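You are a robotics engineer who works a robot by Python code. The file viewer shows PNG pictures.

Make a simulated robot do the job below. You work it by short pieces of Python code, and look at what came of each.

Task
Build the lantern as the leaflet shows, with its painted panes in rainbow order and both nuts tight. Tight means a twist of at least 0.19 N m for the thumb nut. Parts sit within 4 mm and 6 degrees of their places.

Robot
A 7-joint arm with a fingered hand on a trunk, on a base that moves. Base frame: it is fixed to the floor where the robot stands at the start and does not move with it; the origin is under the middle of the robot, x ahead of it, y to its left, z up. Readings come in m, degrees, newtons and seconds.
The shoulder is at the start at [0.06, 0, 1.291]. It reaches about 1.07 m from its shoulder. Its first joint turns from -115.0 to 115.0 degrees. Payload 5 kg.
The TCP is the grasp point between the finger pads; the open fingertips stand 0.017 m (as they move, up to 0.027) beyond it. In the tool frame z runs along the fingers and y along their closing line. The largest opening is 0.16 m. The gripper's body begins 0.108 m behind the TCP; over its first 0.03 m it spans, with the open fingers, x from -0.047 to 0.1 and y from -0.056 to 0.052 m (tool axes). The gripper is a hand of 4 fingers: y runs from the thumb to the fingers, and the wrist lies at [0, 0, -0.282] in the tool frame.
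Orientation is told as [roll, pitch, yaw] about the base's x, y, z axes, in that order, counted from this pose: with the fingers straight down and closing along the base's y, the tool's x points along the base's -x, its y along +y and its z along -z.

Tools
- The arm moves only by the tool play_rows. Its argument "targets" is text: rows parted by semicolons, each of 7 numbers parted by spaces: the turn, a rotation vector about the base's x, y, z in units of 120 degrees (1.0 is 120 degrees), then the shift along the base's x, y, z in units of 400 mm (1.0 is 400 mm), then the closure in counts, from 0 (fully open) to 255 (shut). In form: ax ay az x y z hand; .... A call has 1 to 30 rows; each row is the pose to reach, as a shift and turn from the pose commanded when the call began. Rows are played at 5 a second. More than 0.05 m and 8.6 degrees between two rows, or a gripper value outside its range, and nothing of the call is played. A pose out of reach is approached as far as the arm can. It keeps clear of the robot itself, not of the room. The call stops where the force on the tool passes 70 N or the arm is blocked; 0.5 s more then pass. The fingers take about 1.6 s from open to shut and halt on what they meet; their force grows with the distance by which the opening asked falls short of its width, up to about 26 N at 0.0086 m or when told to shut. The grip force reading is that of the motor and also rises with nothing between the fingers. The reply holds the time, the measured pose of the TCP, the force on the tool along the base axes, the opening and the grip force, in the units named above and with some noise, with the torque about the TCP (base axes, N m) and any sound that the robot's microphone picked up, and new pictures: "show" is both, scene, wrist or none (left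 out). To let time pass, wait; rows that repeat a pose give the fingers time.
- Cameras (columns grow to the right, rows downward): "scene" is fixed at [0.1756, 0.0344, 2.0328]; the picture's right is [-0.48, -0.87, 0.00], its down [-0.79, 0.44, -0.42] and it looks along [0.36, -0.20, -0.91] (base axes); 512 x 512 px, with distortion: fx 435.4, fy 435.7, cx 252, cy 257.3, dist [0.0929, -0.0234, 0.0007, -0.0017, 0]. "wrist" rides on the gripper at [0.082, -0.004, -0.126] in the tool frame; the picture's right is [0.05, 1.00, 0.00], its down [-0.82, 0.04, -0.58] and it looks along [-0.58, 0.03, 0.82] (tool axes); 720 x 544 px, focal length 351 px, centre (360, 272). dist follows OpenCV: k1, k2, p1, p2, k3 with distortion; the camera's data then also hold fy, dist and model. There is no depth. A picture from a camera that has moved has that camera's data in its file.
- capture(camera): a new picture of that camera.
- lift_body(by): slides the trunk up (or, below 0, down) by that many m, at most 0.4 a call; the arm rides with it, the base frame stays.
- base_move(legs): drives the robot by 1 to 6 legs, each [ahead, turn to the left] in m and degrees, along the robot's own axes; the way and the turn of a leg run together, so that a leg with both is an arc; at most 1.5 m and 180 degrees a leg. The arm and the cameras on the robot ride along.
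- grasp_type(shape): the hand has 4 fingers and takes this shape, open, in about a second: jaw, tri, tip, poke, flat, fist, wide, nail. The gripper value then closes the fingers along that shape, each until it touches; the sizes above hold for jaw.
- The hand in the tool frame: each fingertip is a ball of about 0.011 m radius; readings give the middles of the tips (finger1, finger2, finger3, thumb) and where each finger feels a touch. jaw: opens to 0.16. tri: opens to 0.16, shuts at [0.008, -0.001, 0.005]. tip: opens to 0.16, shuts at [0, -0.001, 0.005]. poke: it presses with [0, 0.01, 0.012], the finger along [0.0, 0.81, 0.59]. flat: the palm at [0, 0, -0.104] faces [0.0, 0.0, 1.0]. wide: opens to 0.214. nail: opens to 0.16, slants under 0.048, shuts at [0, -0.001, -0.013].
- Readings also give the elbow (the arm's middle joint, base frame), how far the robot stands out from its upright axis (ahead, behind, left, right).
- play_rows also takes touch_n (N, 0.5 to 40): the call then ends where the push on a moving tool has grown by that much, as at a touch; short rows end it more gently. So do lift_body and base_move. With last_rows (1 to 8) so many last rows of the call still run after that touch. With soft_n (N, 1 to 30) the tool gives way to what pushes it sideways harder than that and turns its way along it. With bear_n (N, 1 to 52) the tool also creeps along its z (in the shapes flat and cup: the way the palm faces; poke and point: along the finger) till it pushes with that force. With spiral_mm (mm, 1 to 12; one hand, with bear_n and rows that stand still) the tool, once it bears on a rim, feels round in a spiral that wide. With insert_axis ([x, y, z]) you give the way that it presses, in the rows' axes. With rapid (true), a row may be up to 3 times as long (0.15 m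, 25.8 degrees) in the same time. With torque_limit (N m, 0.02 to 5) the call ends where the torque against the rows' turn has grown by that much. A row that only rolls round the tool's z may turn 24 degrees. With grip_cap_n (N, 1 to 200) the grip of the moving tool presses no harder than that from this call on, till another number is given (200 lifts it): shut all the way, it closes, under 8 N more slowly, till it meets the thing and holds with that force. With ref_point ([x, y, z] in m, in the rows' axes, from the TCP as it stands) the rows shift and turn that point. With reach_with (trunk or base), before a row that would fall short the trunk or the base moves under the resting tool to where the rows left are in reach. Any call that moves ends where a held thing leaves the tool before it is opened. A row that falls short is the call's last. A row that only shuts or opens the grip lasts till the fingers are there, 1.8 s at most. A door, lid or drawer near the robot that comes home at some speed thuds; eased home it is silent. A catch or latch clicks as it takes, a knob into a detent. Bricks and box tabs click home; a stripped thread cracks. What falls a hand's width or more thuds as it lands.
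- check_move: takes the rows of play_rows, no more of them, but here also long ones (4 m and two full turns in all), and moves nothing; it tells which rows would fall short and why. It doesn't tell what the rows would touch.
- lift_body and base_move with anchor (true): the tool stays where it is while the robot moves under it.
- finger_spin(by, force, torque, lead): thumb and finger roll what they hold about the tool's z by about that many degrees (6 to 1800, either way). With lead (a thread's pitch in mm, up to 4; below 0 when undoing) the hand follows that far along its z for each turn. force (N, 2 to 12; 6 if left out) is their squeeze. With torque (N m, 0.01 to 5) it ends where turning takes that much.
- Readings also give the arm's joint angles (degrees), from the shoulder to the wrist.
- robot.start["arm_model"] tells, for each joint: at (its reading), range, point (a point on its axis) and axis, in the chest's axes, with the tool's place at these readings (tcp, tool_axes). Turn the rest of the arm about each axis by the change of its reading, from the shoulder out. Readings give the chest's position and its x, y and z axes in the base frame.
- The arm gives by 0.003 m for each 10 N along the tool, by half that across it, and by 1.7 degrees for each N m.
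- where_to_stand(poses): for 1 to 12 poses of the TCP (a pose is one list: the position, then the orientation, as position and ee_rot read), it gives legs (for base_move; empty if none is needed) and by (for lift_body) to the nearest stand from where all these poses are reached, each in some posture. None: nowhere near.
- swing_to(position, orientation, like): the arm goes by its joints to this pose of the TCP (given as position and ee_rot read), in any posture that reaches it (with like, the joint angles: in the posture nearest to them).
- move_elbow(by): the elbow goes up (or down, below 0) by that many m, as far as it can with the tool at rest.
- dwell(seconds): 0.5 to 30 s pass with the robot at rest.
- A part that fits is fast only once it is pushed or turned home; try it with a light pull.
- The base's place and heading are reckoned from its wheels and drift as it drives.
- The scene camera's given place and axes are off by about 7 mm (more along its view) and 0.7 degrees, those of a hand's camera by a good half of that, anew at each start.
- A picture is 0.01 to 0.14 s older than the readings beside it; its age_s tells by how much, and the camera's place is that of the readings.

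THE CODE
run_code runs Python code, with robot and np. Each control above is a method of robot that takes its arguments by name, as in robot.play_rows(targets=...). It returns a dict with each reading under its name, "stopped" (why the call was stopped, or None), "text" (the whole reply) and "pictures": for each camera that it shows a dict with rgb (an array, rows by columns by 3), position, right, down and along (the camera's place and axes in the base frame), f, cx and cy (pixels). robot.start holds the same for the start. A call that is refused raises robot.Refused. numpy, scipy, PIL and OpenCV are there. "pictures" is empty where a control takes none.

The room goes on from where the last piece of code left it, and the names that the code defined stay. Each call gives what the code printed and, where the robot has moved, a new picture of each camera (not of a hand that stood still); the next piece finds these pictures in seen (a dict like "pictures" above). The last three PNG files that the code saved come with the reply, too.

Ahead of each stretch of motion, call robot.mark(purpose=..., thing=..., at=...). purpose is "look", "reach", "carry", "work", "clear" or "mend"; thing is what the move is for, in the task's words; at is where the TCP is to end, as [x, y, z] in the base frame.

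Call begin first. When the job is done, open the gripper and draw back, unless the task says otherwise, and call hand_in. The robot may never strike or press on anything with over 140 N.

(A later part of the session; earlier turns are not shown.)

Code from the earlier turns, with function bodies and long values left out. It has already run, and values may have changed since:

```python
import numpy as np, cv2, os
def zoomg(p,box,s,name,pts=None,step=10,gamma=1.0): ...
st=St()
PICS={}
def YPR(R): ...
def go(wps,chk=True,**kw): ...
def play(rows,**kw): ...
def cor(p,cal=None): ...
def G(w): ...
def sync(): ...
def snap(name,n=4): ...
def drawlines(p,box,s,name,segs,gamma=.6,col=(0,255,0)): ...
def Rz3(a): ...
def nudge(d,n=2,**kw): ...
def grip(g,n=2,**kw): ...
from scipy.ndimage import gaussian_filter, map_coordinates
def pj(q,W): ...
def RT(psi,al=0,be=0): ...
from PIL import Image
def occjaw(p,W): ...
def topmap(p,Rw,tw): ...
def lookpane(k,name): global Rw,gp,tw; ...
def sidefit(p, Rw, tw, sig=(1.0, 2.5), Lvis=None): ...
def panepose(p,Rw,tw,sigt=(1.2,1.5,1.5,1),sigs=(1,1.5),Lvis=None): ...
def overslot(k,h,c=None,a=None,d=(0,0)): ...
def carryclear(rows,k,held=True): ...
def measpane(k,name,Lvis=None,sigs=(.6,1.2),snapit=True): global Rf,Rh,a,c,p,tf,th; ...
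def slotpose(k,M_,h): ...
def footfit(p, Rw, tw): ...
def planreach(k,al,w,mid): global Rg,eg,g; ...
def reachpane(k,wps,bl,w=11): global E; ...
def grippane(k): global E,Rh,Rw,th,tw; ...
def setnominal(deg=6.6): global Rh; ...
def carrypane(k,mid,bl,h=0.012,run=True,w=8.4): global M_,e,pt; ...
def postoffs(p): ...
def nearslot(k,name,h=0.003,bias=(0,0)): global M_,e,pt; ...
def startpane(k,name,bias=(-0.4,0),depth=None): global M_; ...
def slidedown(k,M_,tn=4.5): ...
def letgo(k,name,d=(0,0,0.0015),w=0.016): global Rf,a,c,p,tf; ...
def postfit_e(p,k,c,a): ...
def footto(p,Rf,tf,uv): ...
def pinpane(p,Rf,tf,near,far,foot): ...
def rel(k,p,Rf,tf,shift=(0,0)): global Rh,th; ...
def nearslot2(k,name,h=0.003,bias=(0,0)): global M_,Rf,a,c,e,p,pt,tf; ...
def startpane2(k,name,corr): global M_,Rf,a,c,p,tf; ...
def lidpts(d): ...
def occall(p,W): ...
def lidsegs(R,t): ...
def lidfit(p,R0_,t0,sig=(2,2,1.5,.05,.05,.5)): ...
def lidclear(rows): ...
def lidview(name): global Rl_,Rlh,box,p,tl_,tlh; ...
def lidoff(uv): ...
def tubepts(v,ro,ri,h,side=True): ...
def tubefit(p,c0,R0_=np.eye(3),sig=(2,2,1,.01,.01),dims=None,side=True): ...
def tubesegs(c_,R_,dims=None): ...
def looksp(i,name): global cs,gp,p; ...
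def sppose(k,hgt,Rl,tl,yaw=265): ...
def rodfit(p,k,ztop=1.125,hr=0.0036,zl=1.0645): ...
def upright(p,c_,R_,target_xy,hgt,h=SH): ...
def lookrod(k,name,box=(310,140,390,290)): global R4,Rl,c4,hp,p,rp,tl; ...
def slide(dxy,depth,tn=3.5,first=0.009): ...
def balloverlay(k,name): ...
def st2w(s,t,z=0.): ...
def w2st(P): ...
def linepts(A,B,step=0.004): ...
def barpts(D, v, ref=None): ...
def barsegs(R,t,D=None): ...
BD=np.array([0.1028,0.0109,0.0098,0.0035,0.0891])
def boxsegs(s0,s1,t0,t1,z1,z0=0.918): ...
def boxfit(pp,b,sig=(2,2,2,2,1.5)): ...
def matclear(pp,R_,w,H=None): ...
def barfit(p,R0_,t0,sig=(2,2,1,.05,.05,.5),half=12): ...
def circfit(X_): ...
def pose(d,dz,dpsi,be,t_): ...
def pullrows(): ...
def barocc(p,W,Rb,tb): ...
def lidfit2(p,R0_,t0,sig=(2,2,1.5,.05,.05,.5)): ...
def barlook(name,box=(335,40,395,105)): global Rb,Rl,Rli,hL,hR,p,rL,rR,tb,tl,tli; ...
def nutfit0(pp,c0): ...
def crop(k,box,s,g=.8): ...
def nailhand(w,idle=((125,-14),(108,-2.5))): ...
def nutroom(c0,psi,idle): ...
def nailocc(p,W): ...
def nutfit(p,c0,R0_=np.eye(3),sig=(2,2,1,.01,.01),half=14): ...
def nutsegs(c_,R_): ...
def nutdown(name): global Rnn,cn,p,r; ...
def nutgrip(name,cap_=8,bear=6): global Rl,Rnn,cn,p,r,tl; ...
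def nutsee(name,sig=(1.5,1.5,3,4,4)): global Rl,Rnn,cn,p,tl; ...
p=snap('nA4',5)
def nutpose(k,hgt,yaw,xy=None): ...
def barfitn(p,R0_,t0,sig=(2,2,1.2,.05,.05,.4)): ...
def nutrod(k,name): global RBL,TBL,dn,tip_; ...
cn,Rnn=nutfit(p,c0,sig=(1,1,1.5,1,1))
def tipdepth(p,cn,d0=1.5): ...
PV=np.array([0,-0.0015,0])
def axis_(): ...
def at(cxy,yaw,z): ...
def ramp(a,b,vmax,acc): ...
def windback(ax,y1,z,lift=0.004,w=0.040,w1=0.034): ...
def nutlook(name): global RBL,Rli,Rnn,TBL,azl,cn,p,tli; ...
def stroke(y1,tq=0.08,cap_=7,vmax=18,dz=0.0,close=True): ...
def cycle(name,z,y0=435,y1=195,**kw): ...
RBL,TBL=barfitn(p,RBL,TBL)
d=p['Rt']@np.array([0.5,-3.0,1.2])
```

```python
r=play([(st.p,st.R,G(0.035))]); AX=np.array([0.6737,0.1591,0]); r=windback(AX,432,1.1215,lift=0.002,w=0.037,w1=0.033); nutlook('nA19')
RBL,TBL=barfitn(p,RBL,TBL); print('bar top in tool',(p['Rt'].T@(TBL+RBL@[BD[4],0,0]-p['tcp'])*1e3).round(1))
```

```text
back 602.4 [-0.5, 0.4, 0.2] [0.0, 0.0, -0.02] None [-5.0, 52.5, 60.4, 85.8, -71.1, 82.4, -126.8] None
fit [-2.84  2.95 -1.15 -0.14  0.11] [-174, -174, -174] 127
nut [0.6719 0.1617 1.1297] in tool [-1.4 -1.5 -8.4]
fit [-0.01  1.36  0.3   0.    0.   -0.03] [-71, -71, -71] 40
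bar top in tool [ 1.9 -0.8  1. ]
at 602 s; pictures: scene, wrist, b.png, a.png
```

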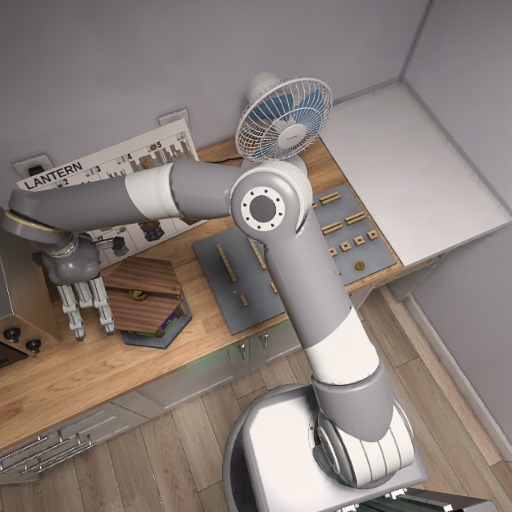

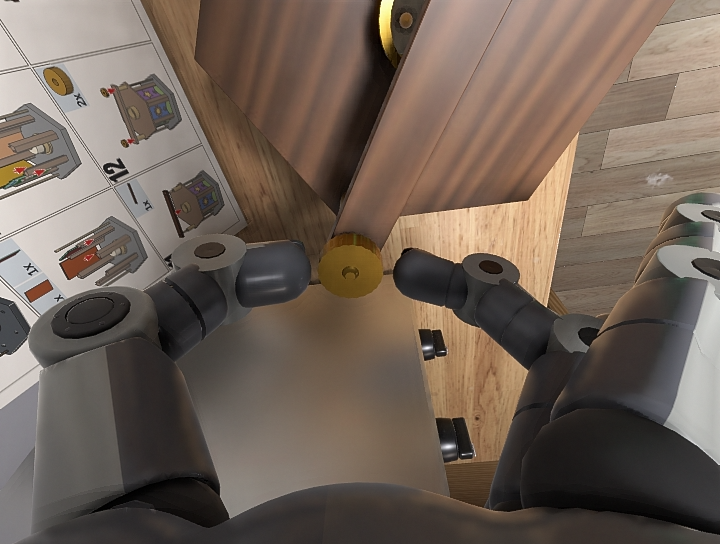

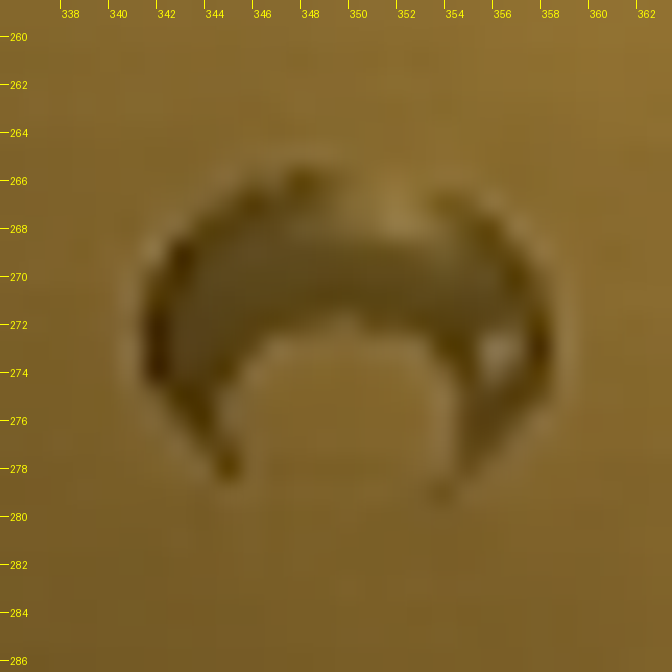

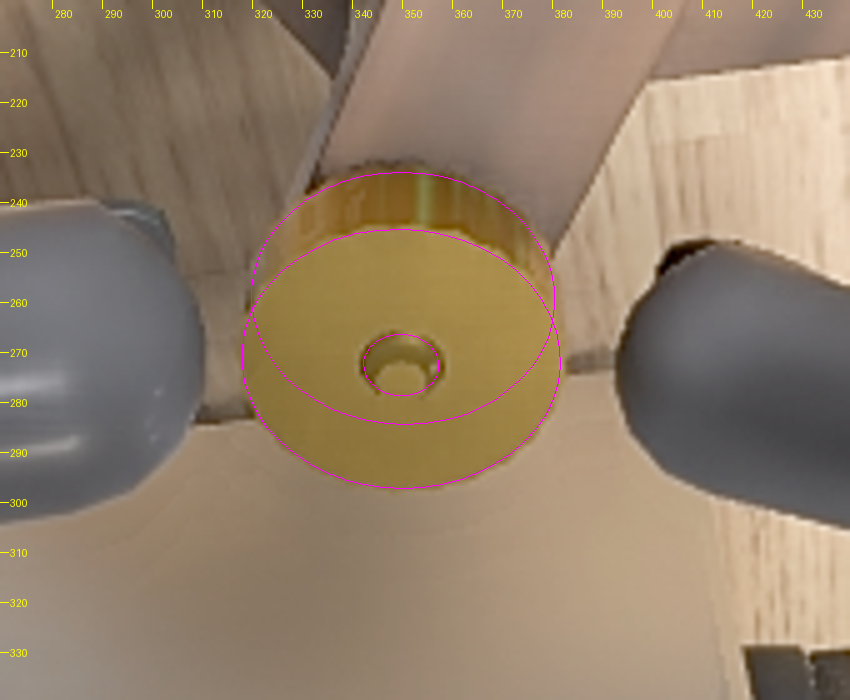

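```python
d=p['Rt']@np.array([1.2,0.2,-1.8]); r=nudge(d,1); r=stroke(200,vmax=8.4,tq=0.2,cap_=14); nutlook('nA20')
```

```text
asked [-0.6 -1.1  1.8] moved [ 1.6 -2.6  3. ] [-4.7, 52.3, 60.5, 85.9, -70.9, 82.4, -126.8] [0.6, -0.4, -0.4] None
t 604.2 w 0.0207 F 13.9 touch [None, [-0.0007, 0.0125, -0.0124], None, [-0.0011, -0.014, -0.0124]] tips [[0.0301, 0.112, -0.0054], [-0.0003, 0.0207, -0.0119], [-0.0303, 0.1131, -0.005], [-0.0001, -0.0245, -0.014]] force [-1.8, -0.1, -0.1] None
Traceback (most recent call last):
  File "code288", line 1, in <module>
    d=p['Rt']@np.array([1.2,0.2,-1.8]); r=nudge(d,1); r=stroke(200,vmax=8.4,tq=0.2,cap_=14); nutlook('nA20')
                                                        ~~~~~~^^^^^^^^^^^^^^^^^^^^^^^^^^^^^
  File "code281", line 6, in stroke
    r=play(rows,rapid=vmax>8.5,torque_limit=tq); e=r['ee_rot'][2]; st.yaw=min((e+360*k for k in(-1,0,1,2) if min(y0,y1)-10<e+360*k<max(y0,y1)+10),key=lambda a_:abs(a_-y1)); sync()
  File "code13", line 12, in play
    r=robot.play_rows(targets=rowsstr(rows),**kw)
Refused: the rows must be a list of 1 to 30 entries
at 604 s; pictures: scene, wrist
```

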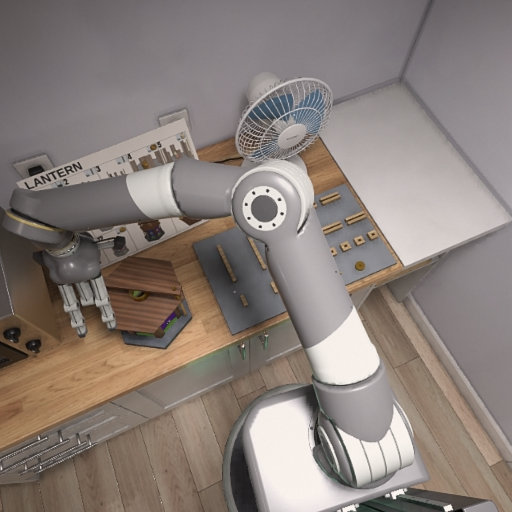

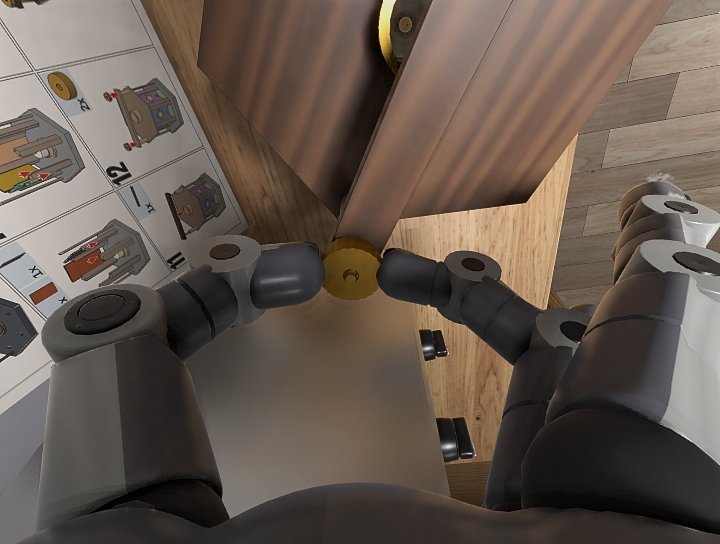

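```python
r=stroke(215,vmax=8.4,tq=0.2,close=False); nutlook('nA20')
```

```text
turned 216.8 t 610.4 F [-1.0, 0.6, 1.1] T [0.0, 0.02, 0.14] 14.0 [None, [-0.0004, 0.0115, -0.0119], None, [0.0018, -0.0139, -0.0118]] None None
fit [-1.66 -4.82  0.09 -0.07 -0.17] [-235, -235, -235] 114
nut [0.6702 0.1568 1.1298] in tool [-2.8 -2.4 -6.7]
at 610 s; pictures: scene, wrist, b.png, a.png
```

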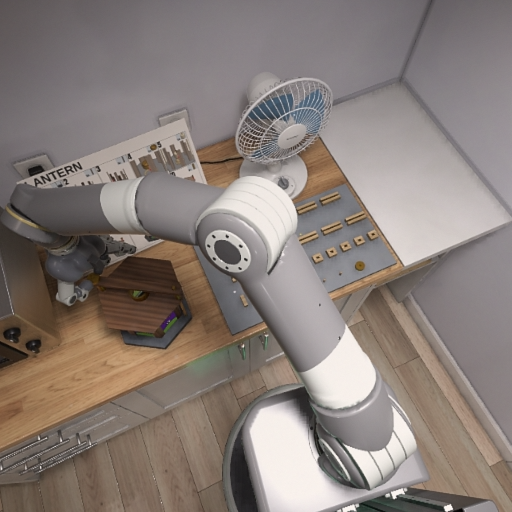

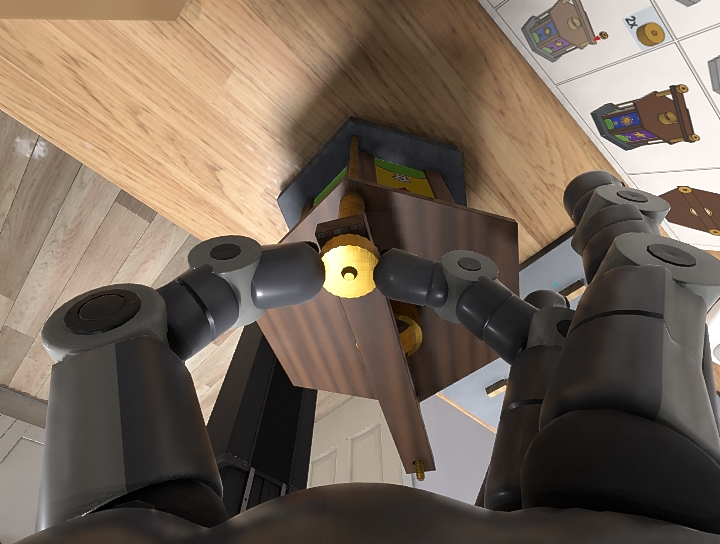

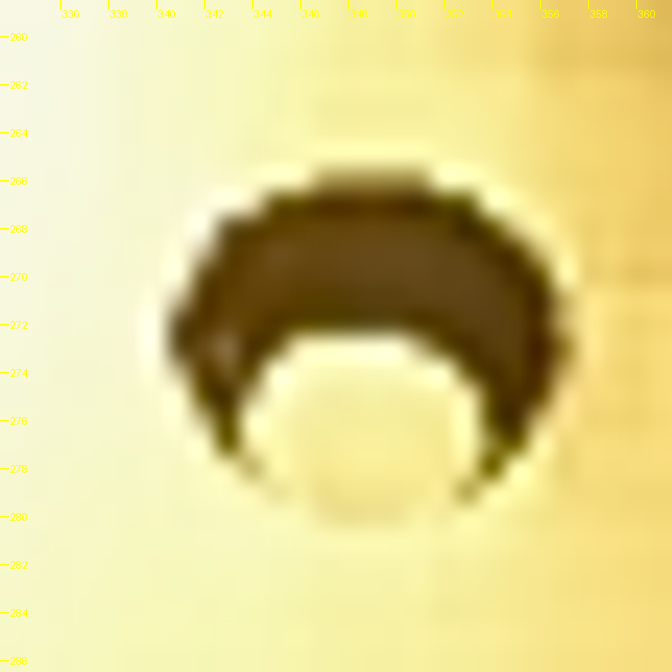

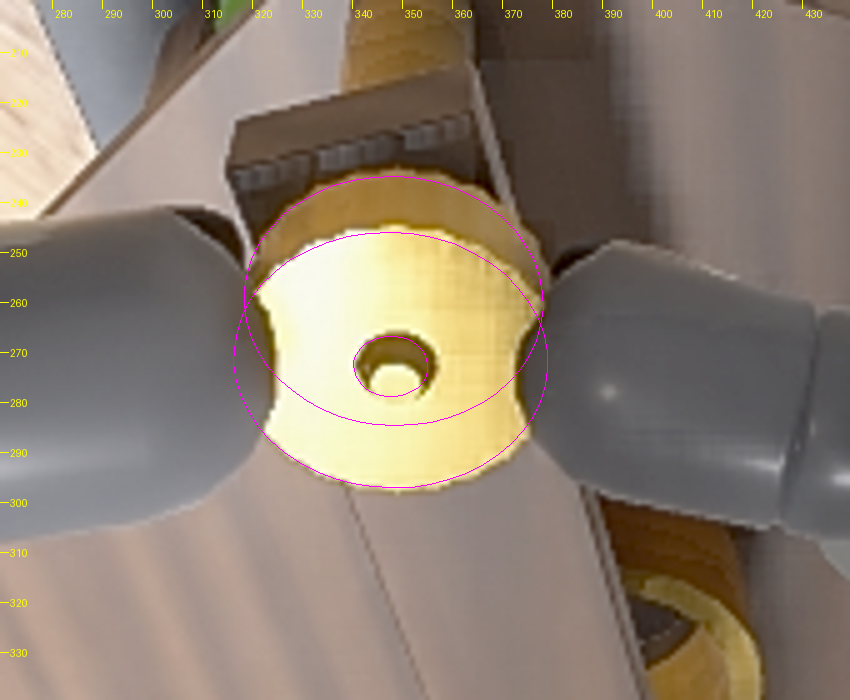

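```python
r=grip(255,1,grip_cap_n=26); print(r['torque'])
def turn(da,n=3,tq=None):
    ax=st.p+st.R@PV; R0_=st.R.copy(); y0=st.yaw; rows=[]
    for i in range(1,n+1): R_=Rz3(-da*i/n)@R0_; rows.append((ax-R_@PV,R_,255))
    r=play(rows,**({'torque_limit':tq} if tq else {})); st.yaw=y0-da; sync(); print('yaw',round(st.yaw,1),'t',r['time'],'F',r['force'],'T',r['torque'],r['finger_force'],r.get('touch'),r['fingertips'],r.get('sound'),r['stopped']); return r
r=turn(12,3,0.2)
```

```text
t 610.9 w 0.0183 F 26.4 touch [None, [-0.0007, 0.0107, -0.0131], None, [0.0008, -0.0135, -0.0128]] tips [[0.0299, 0.0952, 0.0053], [0.0002, 0.0173, -0.0128], [-0.0308, 0.0975, 0.0042], [-0.0004, -0.023, -0.0148]] force [-0.1, 0.8, 0.2] None
[0.07, 0.01, 0.19]
yaw 203.4 t 611.8 F [-2.9, -0.5, -0.6] T [0.06, -0.04, 0.19] 26.6 [None, [-0.001, 0.0106, -0.0118], None, [0.0013, -0.0145, -0.012]] [[0.0298, 0.0942, 0.0037], [0.0002, 0.0173, -0.0128], [-0.0309, 0.0954, 0.0039], [-0.0004, -0.023, -0.0148]] None None
at 612 s; pictures: scene, wrist
```

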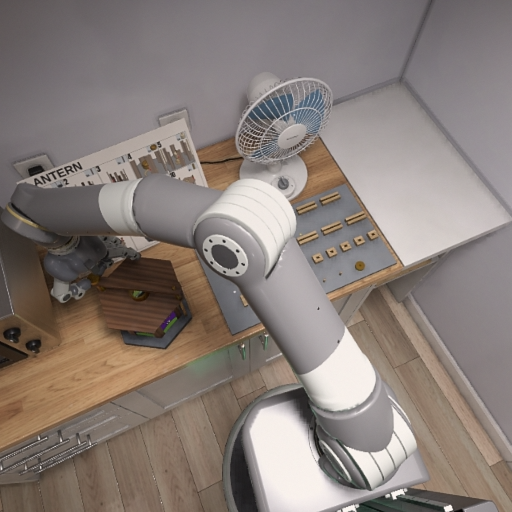

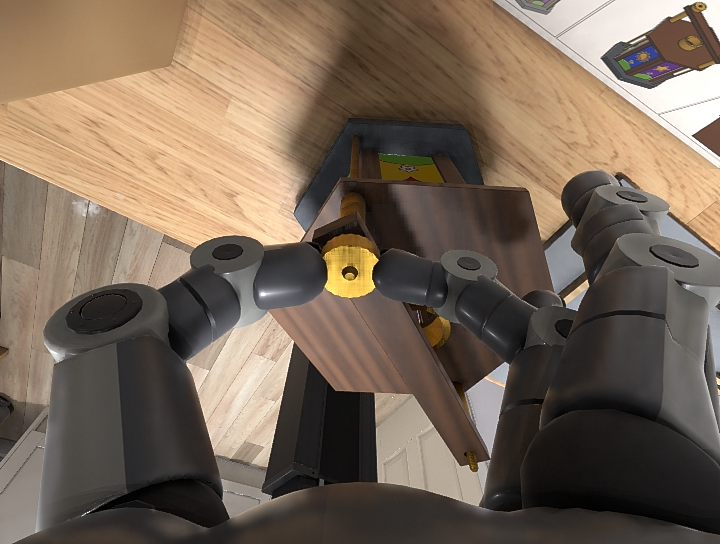

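```python
pa=snap('nA21',6); r=turn(12,3,0.2); pb=snap('nA22',6)
def knurl(pp,c0=None):
    # phase of the rim's teeth in the tool frame, from the far rim
    global cn
    cc,_=nutfit(pp,pp['tcp']+pp['Rt']@np.array([-0.001,-0.0015,-0.0095]),sig=(1.5,1.5,2,.01,.01)); q=cor(pp); img=pp['rgb'].astype(float)
    an=np.radians(np.arange(-180,180,0.5)); rs=np.arange(0.004,0.0150,0.0001)
    W=cc+rs[:,None,None]*(np.cos(an)[None,:,None]*pp['Rt'][:,0]+np.sin(an)[None,:,None]*pp['Rt'][:,1]); uv=pj(q,W)
    return np.stack([map_coordinates(img[...,c_],[uv[...,1],uv[...,0]],order=3) for c_ in range(3)],-1).clip(0,255).astype(np.uint8)
ims=[knurl(pp) for pp in (PICS['nA20'],pa,pb)]
Image.fromarray(np.vstack(ims)).resize((1440,990),Image.BICUBIC).save('a.png')
```

```text
yaw 191.4 t 612.8 F [-3.6, 0.5, 1.1] T [0.05, -0.04, 0.22] 26.2 [None, [-0.0003, 0.0115, -0.0119], None, [0.001, -0.0143, -0.0117]] [[0.0298, 0.0942, 0.0037], [-0.0008, 0.0179, -0.0112], [-0.0309, 0.0954, 0.0039], [-0.0004, -0.023, -0.0148]] None None
fit [ 0.08  0.5  -0.04 -0.    0.  ] [-290, -290, -290] 106
fit [ 0.23  0.2  -0.3  -0.    0.  ] [-264, -264, -264] 102
fit [ 0.06  0.06 -0.64 -0.   -0.  ] [-263, -263, -263] 103
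at 613 s; pictures: scene, wrist, a.png
```

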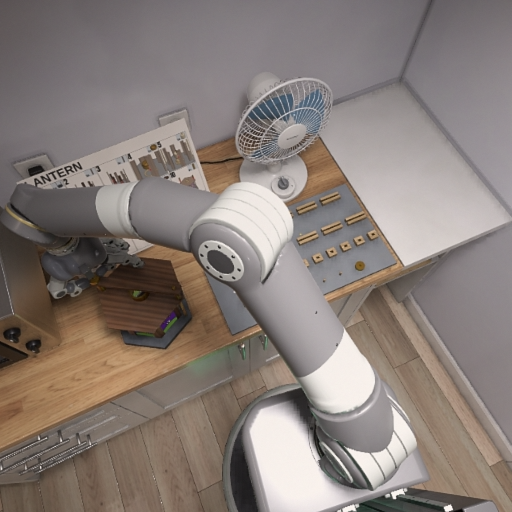

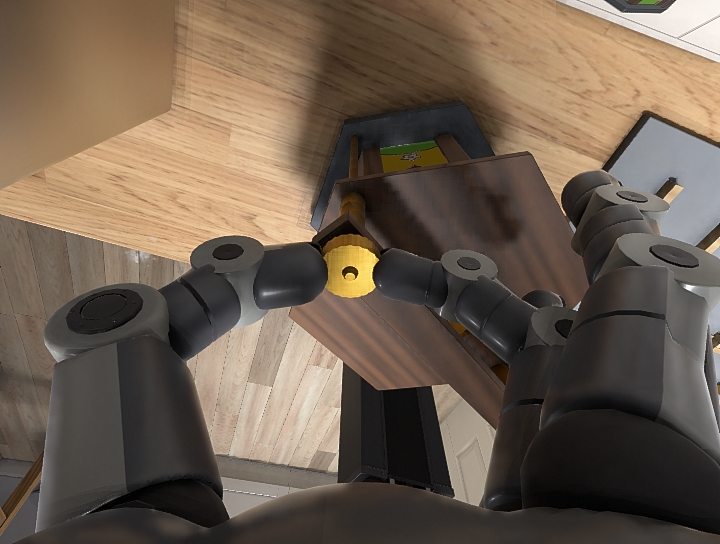

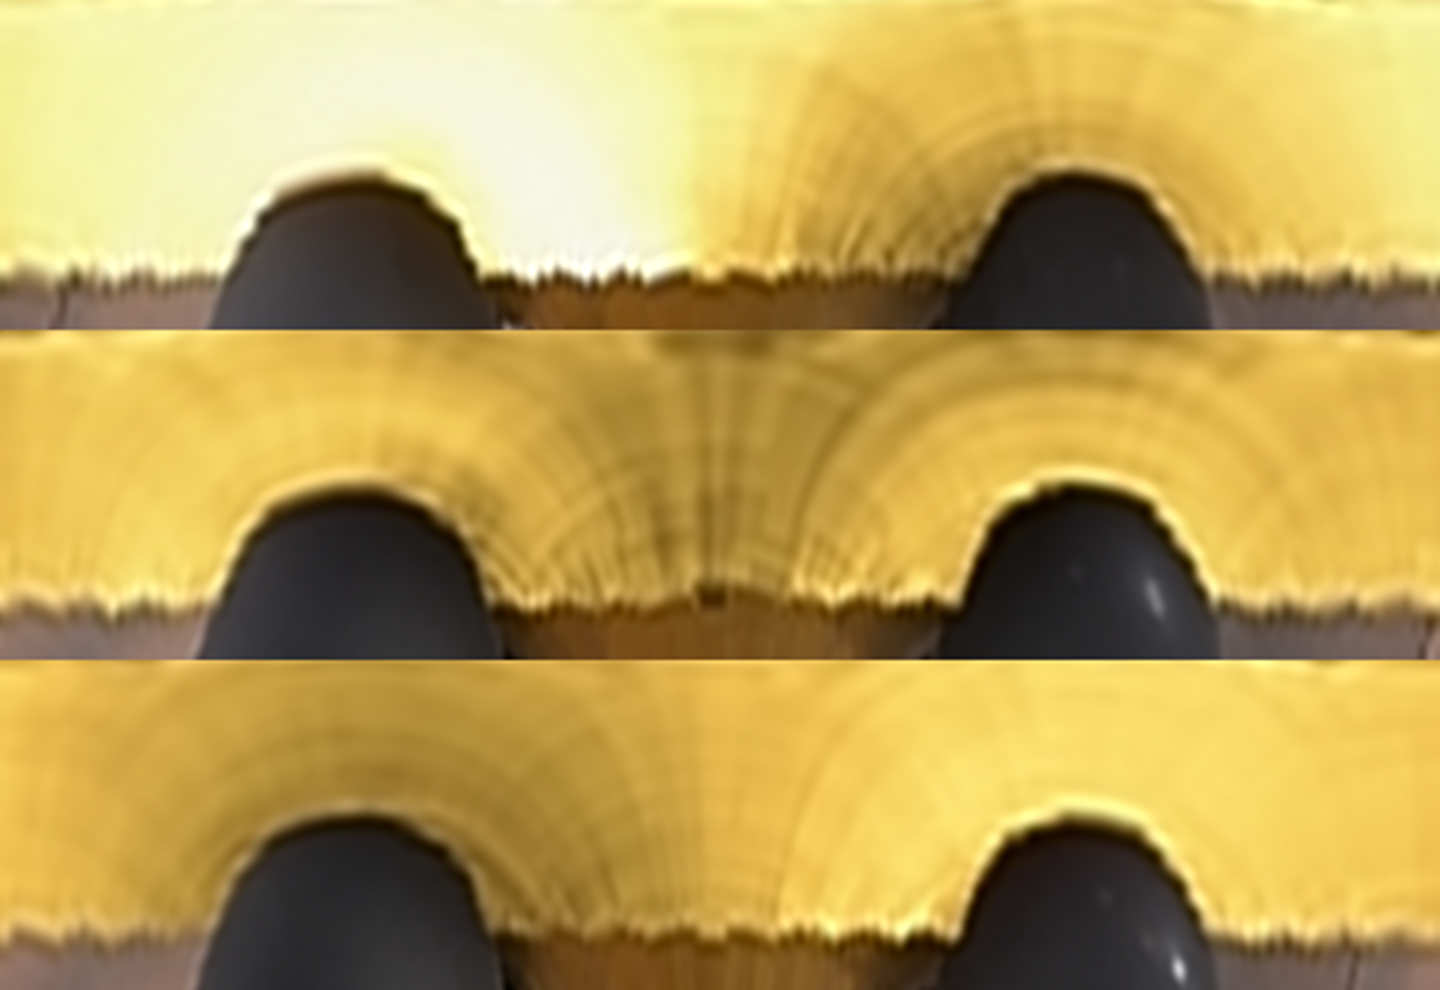

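```python
p=pb; cn,Rnn=nutfit(p,p['tcp']+p['Rt']@np.array([-0.001,-0.0015,-0.0095]),sig=(1.5,1.5,2,.01,.01))
RBL,TBL=barfitn(p,Rz3(53),np.array([0.6176,0.0868,1.1205]),sig=(2,2,1.2,.05,.05,1)); print(TBL,np.degrees(np.arctan2(RBL[1,0],RBL[0,0])),'nut top above bar',(cn[2]-TBL[2])*1e3,'bar top in tool',(p['Rt'].T@(TBL+RBL@[BD[4],0,0]-p['tcp'])*1e3).round(1))
AX=axis_(); z_=st.p[2]-0.001; r=play([(st.p,st.R,G(0.034))]); print(r['torque'])
r=windback(AX,266,z_,lift=0.002,w=0.036,w1=0.033); p=snap('nA23',5); cn,Rnn=nutfit(p,p['tcp']+p['Rt']@np.array([-0.001,-0.0015,-0.0105]),sig=(2,2,2,.01,.01)); RBL,TBL=barfitn(p,RBL,TBL)
print('nut in tool',(p['Rt'].T@(cn-p['tcp'])*1e3).round(1),'bar top in tool',(p['Rt'].T@(TBL+RBL@[BD[4],0,0]-p['tcp'])*1e3).round(1)); drawlines(p,(270,200,440,340),5,'a.png',nutsegs(cn,Rnn)+barsegs(RBL,TBL),col=(255,0,255))
```

```text
fit [ 0.06  0.06 -0.64 -0.   -0.  ] [-263, -263, -263] 103
fit [ 1.97  0.55  0.65 -0.    0.01 -0.21] [-182, -182, -182] 137
[0.6183 0.0887 1.1211] 52.788057873371784 nut top above bar 10.912361119307379 bar top in tool [-0.3 -2.2  2.1]
[-0.02, -0.01, 0.03]
back 616.1 [0.7, -0.5, -0.1] [-0.03, 0.04, 0.03] None [-15.2, 43.7, 40.5, 84.8, -50.9, 73.9, 31.9] None
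fit [-2.11  0.93 -0.7   0.   -0.  ] [-257, -257, -257] 132
fit [-0.27 -0.86 -0.34  0.    0.01  1.08] [-228, -228, -228] 152
nut in tool [-0.2 -3.7 -9.8] bar top in tool [ 2.5 -4.   0.3]
at 616 s; pictures: scene, wrist, a.png
```

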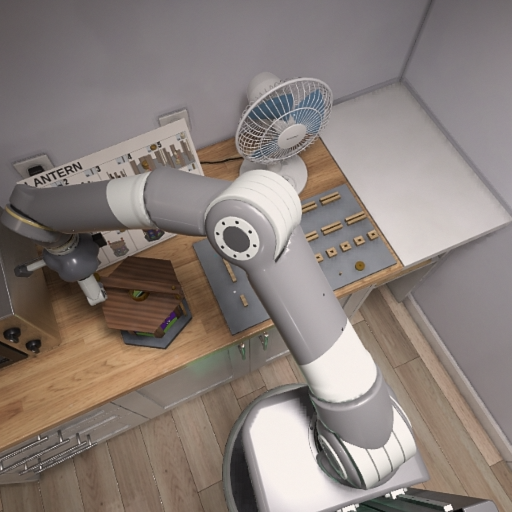

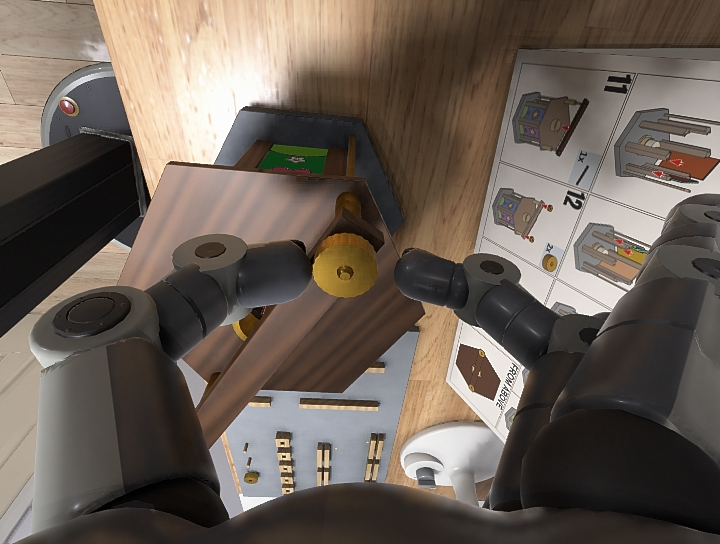

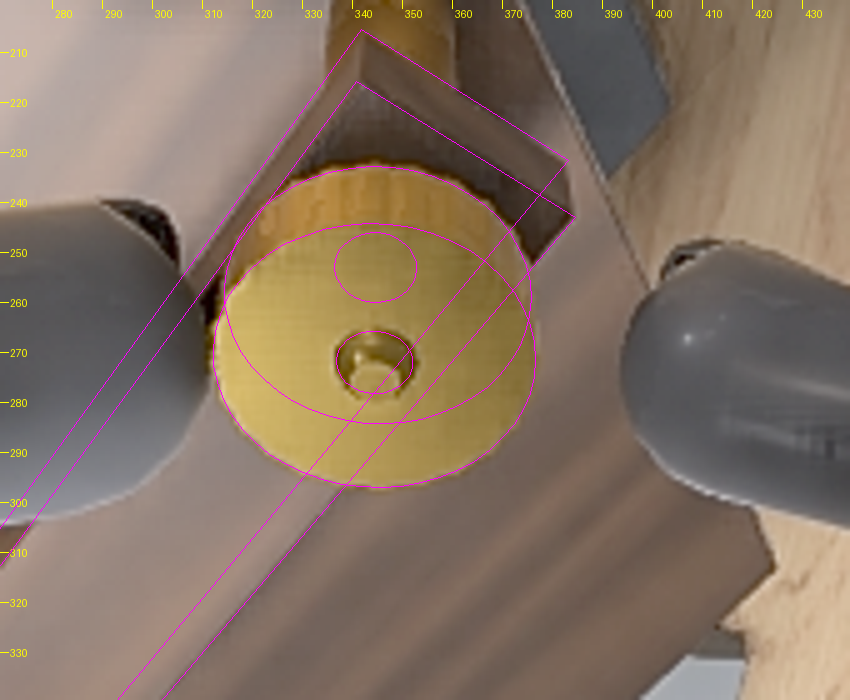

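```python
d=p['Rt']@np.array([1.2,-2.2,-1.3]); r=nudge(d,1); r=grip(255,1,grip_cap_n=26); print(r['torque'])
r=stroke(195,vmax=5,tq=0.26,close=False); p=snap('nA24',5)
cn,Rnn=nutfit(p,p['tcp']+p['Rt']@np.array([-0.001,-0.0015,-0.0095]),sig=(2,2,2,.01,.01)); RBL,TBL=barfitn(p,RBL,TBL,sig=(2,2,1.2,.05,.05,1))
print('nut in tool',(p['Rt'].T@(cn-p['tcp'])*1e3).round(1),'bar top in tool',(p['Rt'].T@(TBL+RBL@[BD[4],0,0]-p['tcp'])*1e3).round(1),'az',np.degrees(np.arctan2(RBL[1,0],RBL[0,0])))
uv=pj(cor(p),cn).round().astype(int); zoomg(p,(uv[0]-14,uv[1]-14,uv[0]+14,uv[1]+14),24,'b.png',gamma=.8,step=2)
```

```text
asked [-2.1  1.4  1.3] moved [-2.5  1.5  1.7] [-15.4, 43.5, 40.5, 85.0, -50.8, 74.0, 32.3] [-1.0, -0.2, -0.3] None
t 618.2 w 0.0186 F 25.8 touch [None, [0.0002, 0.0116, -0.0118], None, [-0.0016, -0.014, -0.0133]] tips [[0.0301, 0.1125, -0.0047], [0.0005, 0.019, -0.0116], [-0.0306, 0.1104, -0.0024], [0.0001, -0.0236, -0.0138]] force [0.1, 0.9, 0.4] None
[-0.03, 0.02, -0.11]
turned 35.0 t 621.0 F [-0.1, -1.6, 1.6] T [0.05, 0.05, 0.04] 25.1 [None, [-0.0024, 0.0105, -0.0079], None, [0.001, -0.0127, -0.0095]] None stopped in row 10: the torque grew by the amount asked; the commanded pose is now the measured one
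fit [-0.34 -0.34 -1.22  0.    0.  ] [-267, -267, -267] 97
fit [-3.1   1.21  2.65 -0.    0.01 -0.55] [-243, -233, -233] 117
nut in tool [-1.5 -1.5 -8.3] bar top in tool [-3.6 -2.   0.7] az 53.3126382720753
at 621 s; pictures: scene, wrist, b.png
```

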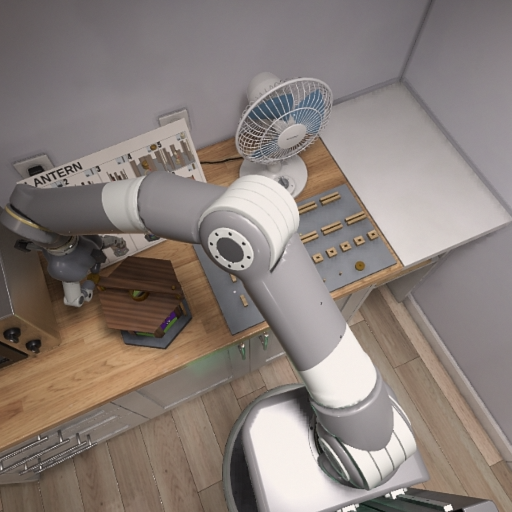

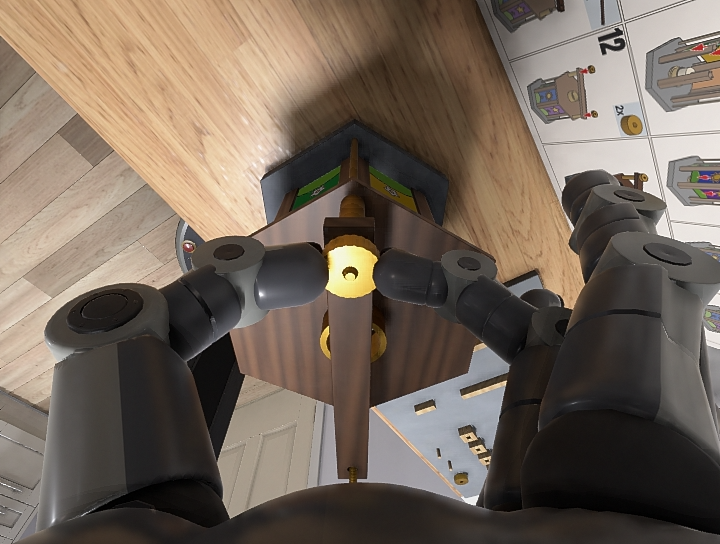

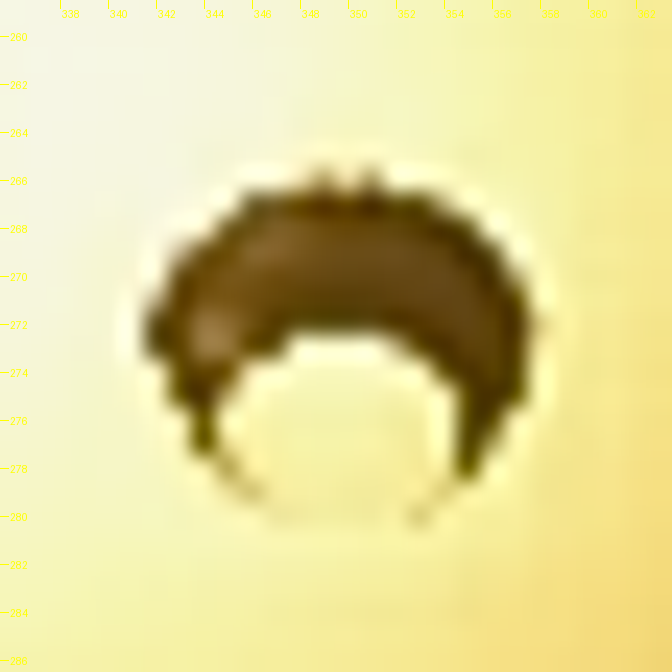

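```python
AX=axis_(); ztop=cn[2]+0.0007; print(AX,ztop)
def attip(ax,yaw,ztop): R_=RT(yaw,-1,0); return np.r_[ax[:2],ztop]-R_@np.array([0,-0.0013,0.0058]),R_
r=play([(st.p,st.R,G(0.035))])
pp,R_=attip(AX,257,ztop); e=YPR(R_); e[0]=257
r=go([(st.p+[0,0,0.006],None,G(0.04)),(pp,e,G(0.07))],chk=False,blend=0.004)
r=robot.grasp_type(shape='tip'); st.last=r; st.g=0; sync()
r=play([(st.p,st.R,G(0.034))]); sync(); print(r['time'],r['fingertips'],r.get('touch'),r['torque'])
def tiplook(name,g=np.array([-0.001,-0.0013,0.0058])):
    global p,cn,Rnn,RBL,TBL,nailocc
    p=snap(name,5); keep=nailocc; nailocc=occjaw
    try: cn,Rnn=nutfit(p,p['tcp']+p['Rt']@g,sig=(2.5,2.5,2,.01,.01),half=18); RBL,TBL=barfitn(p,RBL,TBL,sig=(2,2,1.2,.05,.05,1))
    finally: nailocc=keep
    s=1 if np.linalg.norm(cn-TBL-RBL[:,0]*.089)<.05 else -1
    print('nut in tool',(p['Rt'].T@(cn-p['tcp'])*1e3).round(1),'bar top in tool',(p['Rt'].T@(TBL+RBL@[s*BD[4],0,0]-p['tcp'])*1e3).round(1),'az',np.degrees(np.arctan2(RBL[1,0],RBL[0,0]))); drawlines(p,(270,180,440,320),5,'a.png',nutsegs(cn,Rnn)+barsegs(RBL,TBL),col=(255,0,255))
TBL=np.array([0.618,0.088,1.1208]); RBL=Rz3(53); tiplook('nA25')
```

```text
[0.6718 0.1599 1.1324] 1.1330759650328084
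627.8 [[0.0294, 0.1228, -0.0129], [-0.0004, 0.0255, 0.006], [-0.0295, 0.1251, -0.0148], [-0.0004, -0.0299, 0.0041]] None [0.02, -0.01, -0.01]
fit [-0.99 -0.65 -0.69  0.   -0.  ] [-326, -326, -326] 132
fit [-0.16 -1.98 -0.29  0.   -0.    0.66] [-269, -269, -269] 147
nut in tool [-1.9 -2.1  6.5] bar top in tool [-0.7 -2.8 19. ] az 53.66240328630262
at 628 s; pictures: scene, wrist, a.png
```

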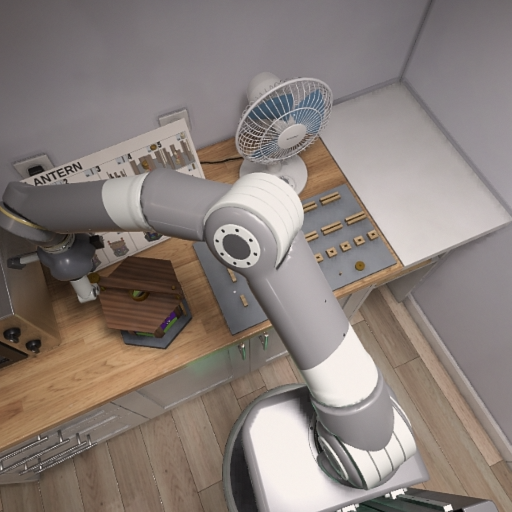

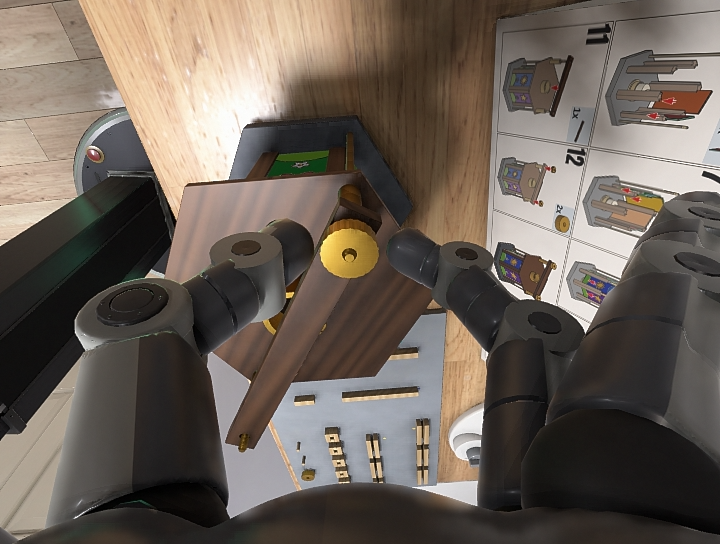

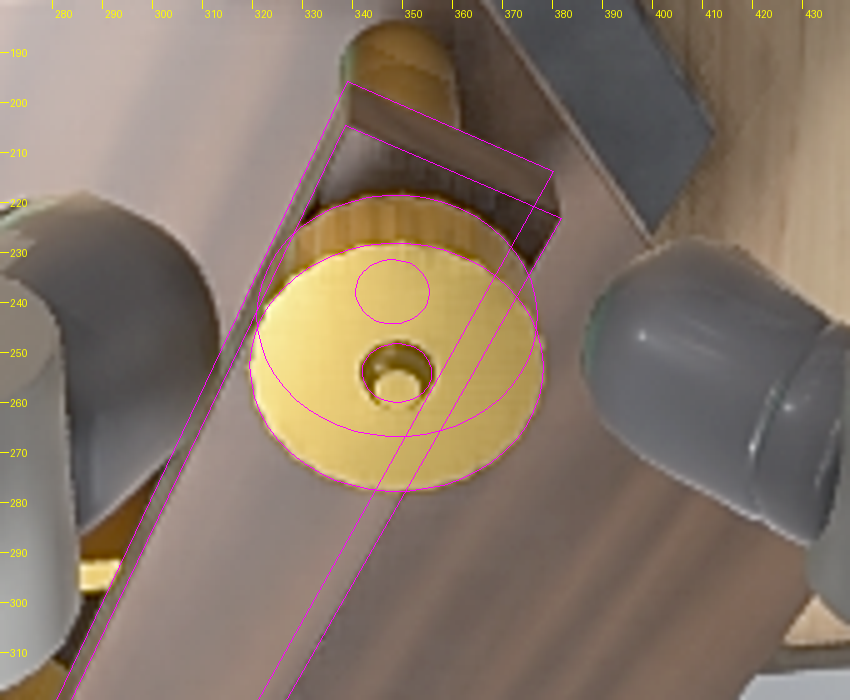

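```python
print(PV, st.p, st.yaw, st.g)
tiplook('nA26')
```

```text
[ 0.     -0.0015  0.    ] [0.6749 0.1586 1.1395] 256.29560584055145 200.8125
fit [-0.99 -0.65 -0.69 -0.    0.  ] [-328, -328, -328] 132
fit [ 0. -0.  0.  0. -0.  0.] [-279, -279, -279] 149
nut in tool [-1.9 -2.1  6.5] bar top in tool [-0.7 -2.8 19. ] az 53.662806081415454
at 628 s; pictures: a.png
```

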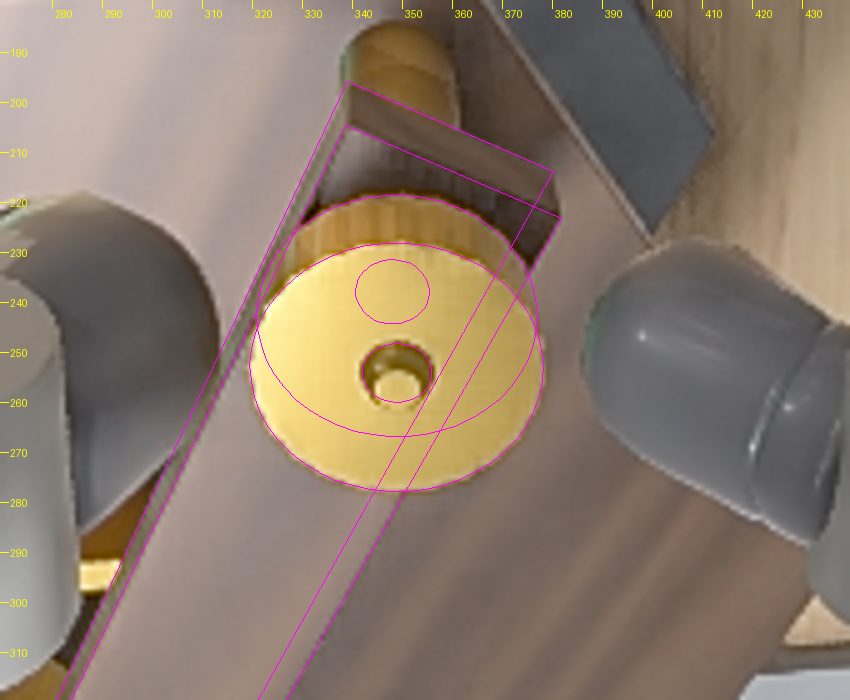

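```python
robot.mark(purpose='work',thing='thumb nut',at=list(st.p))
r=grip(255,2,grip_cap_n=26); print(r['torque'])
p=snap('nA27',3)
r=turn(14,3,0.4)
tiplook('nA28')
```

```text
t 629.5 w 0.0201 F 11.9 touch [None, [-0.002, 0.0128, 0.0065], None, [-0.0013, -0.0143, 0.0041]] tips [[0.0294, 0.1052, -0.0003], [-0.0001, 0.0187, 0.0062], [-0.03, 0.1058, 0.0002], [-0.0002, -0.024, 0.0042]] force [0.0, 1.1, -0.3] None
[0.0, 0.01, 0.0]
yaw 242.6 t 630.6 F [1.5, 3.1, 0.3] T [-0.01, -0.05, 0.07] 26.1 [None, [0.0002, 0.0113, 0.0059], None, [-0.0005, -0.013, 0.004]] [[0.0298, 0.0937, 0.0046], [0.0008, 0.018, 0.0061], [-0.0299, 0.0939, 0.0051], [0.0, -0.0229, 0.0031]] None None
fit [-1.32 -1.86 -0.73 -0.    0.  ] [-284, -284, -284] 100
fit [ 0.17  1.52 -0.04 -0.   -0.   -0.46] [-207, -207, -207] 109
nut in tool [-3.3 -1.6  6.5] bar top in tool [-2.  -2.3 18.5] az 53.20541506088249
at 631 s; pictures: scene, wrist, a.png
```

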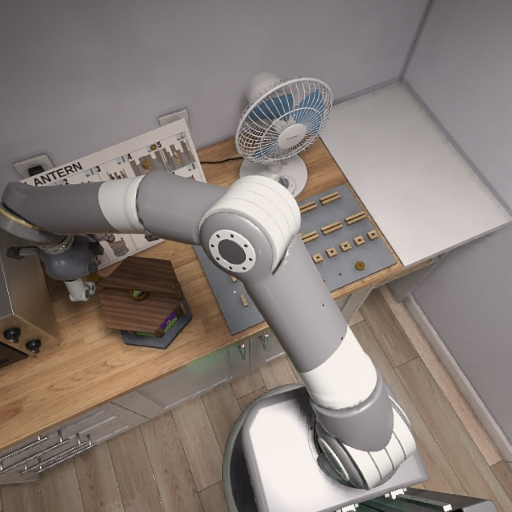

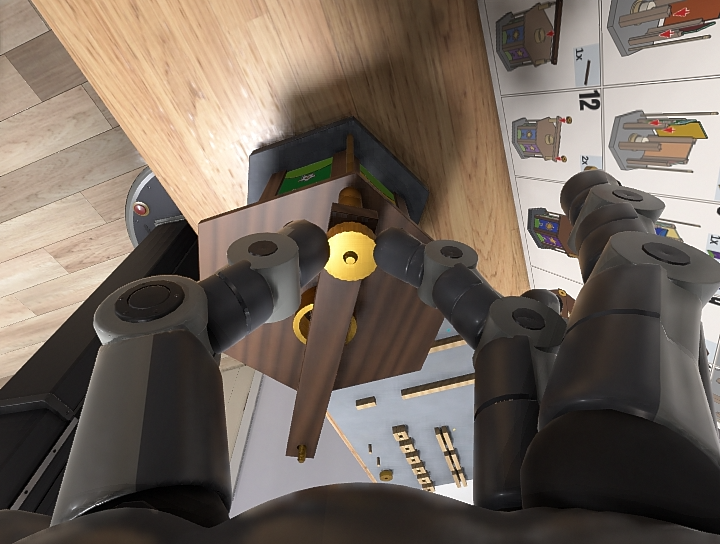

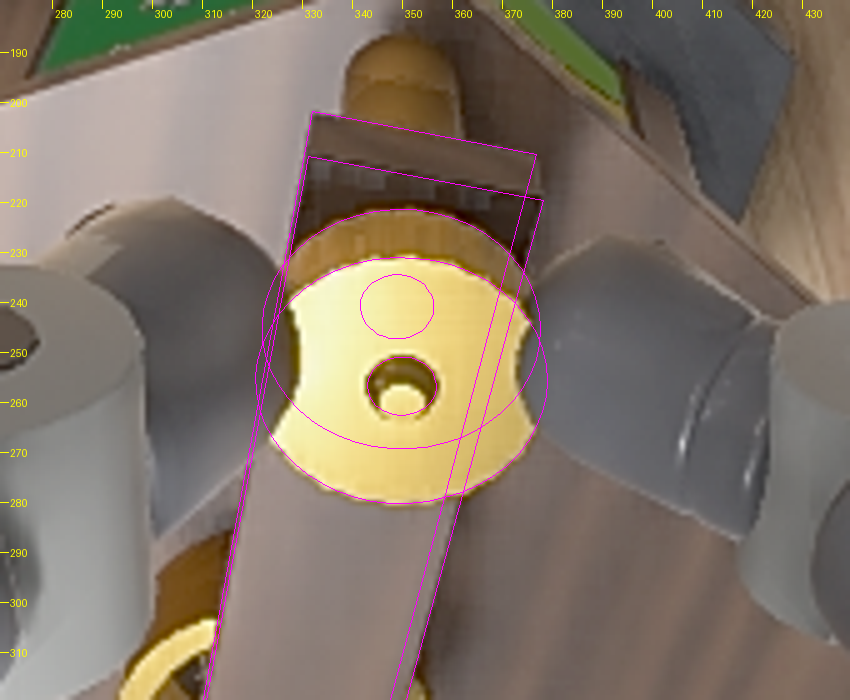

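```python
def turn2(da,n=3,tq=None,sh=(0,0,0),hold=2):
    ax=st.p+st.R@PV; R0_=st.R.copy(); y0=st.yaw; rows=[]; d=st.R@np.array(sh)*1e-3
    for i in range(1,n+1): R_=Rz3(-da*i/n)@R0_; rows.append((ax+d*i/n-R_@PV,R_,255))
    rows+=[rows[-1]]*hold
    r=play(rows,**({'torque_limit':tq} if tq else {})); st.yaw=y0-da; sync(); print('yaw',round(st.yaw,1),'t',r['time'],'F',r['force'],r.get('mean force'),'T',r['torque'],r['finger_force'],r.get('touch'),r['fingertips'],r.get('sound'),r['stopped']); return r
r=turn2(16,3,0.4,sh=(-1,0,0),hold=0)
tiplook('nA29')
```

```text
yaw 226.7 t 631.6 F [-0.9, 0.6, -0.3] None T [0.01, -0.05, 0.26] 26.0 [None, [-0.0005, 0.011, 0.0059], None, [0.0012, -0.0131, 0.0038]] [[0.03, 0.0936, 0.0052], [0.0008, 0.018, 0.0061], [-0.0299, 0.0939, 0.0051], [0.0006, -0.0233, 0.0043]] None None
fit [-0.26 -0.35 -0.15  0.   -0.  ] [-289, -289, -289] 102
fit [-0.26  0.07  0.55  0.    0.   -0.05] [-221, -221, -221] 113
nut in tool [-1.4 -1.3  6. ] bar top in tool [-0.8 -2.3 18.5] az 53.15531179942089
at 632 s; pictures: scene, wrist, a.png
```

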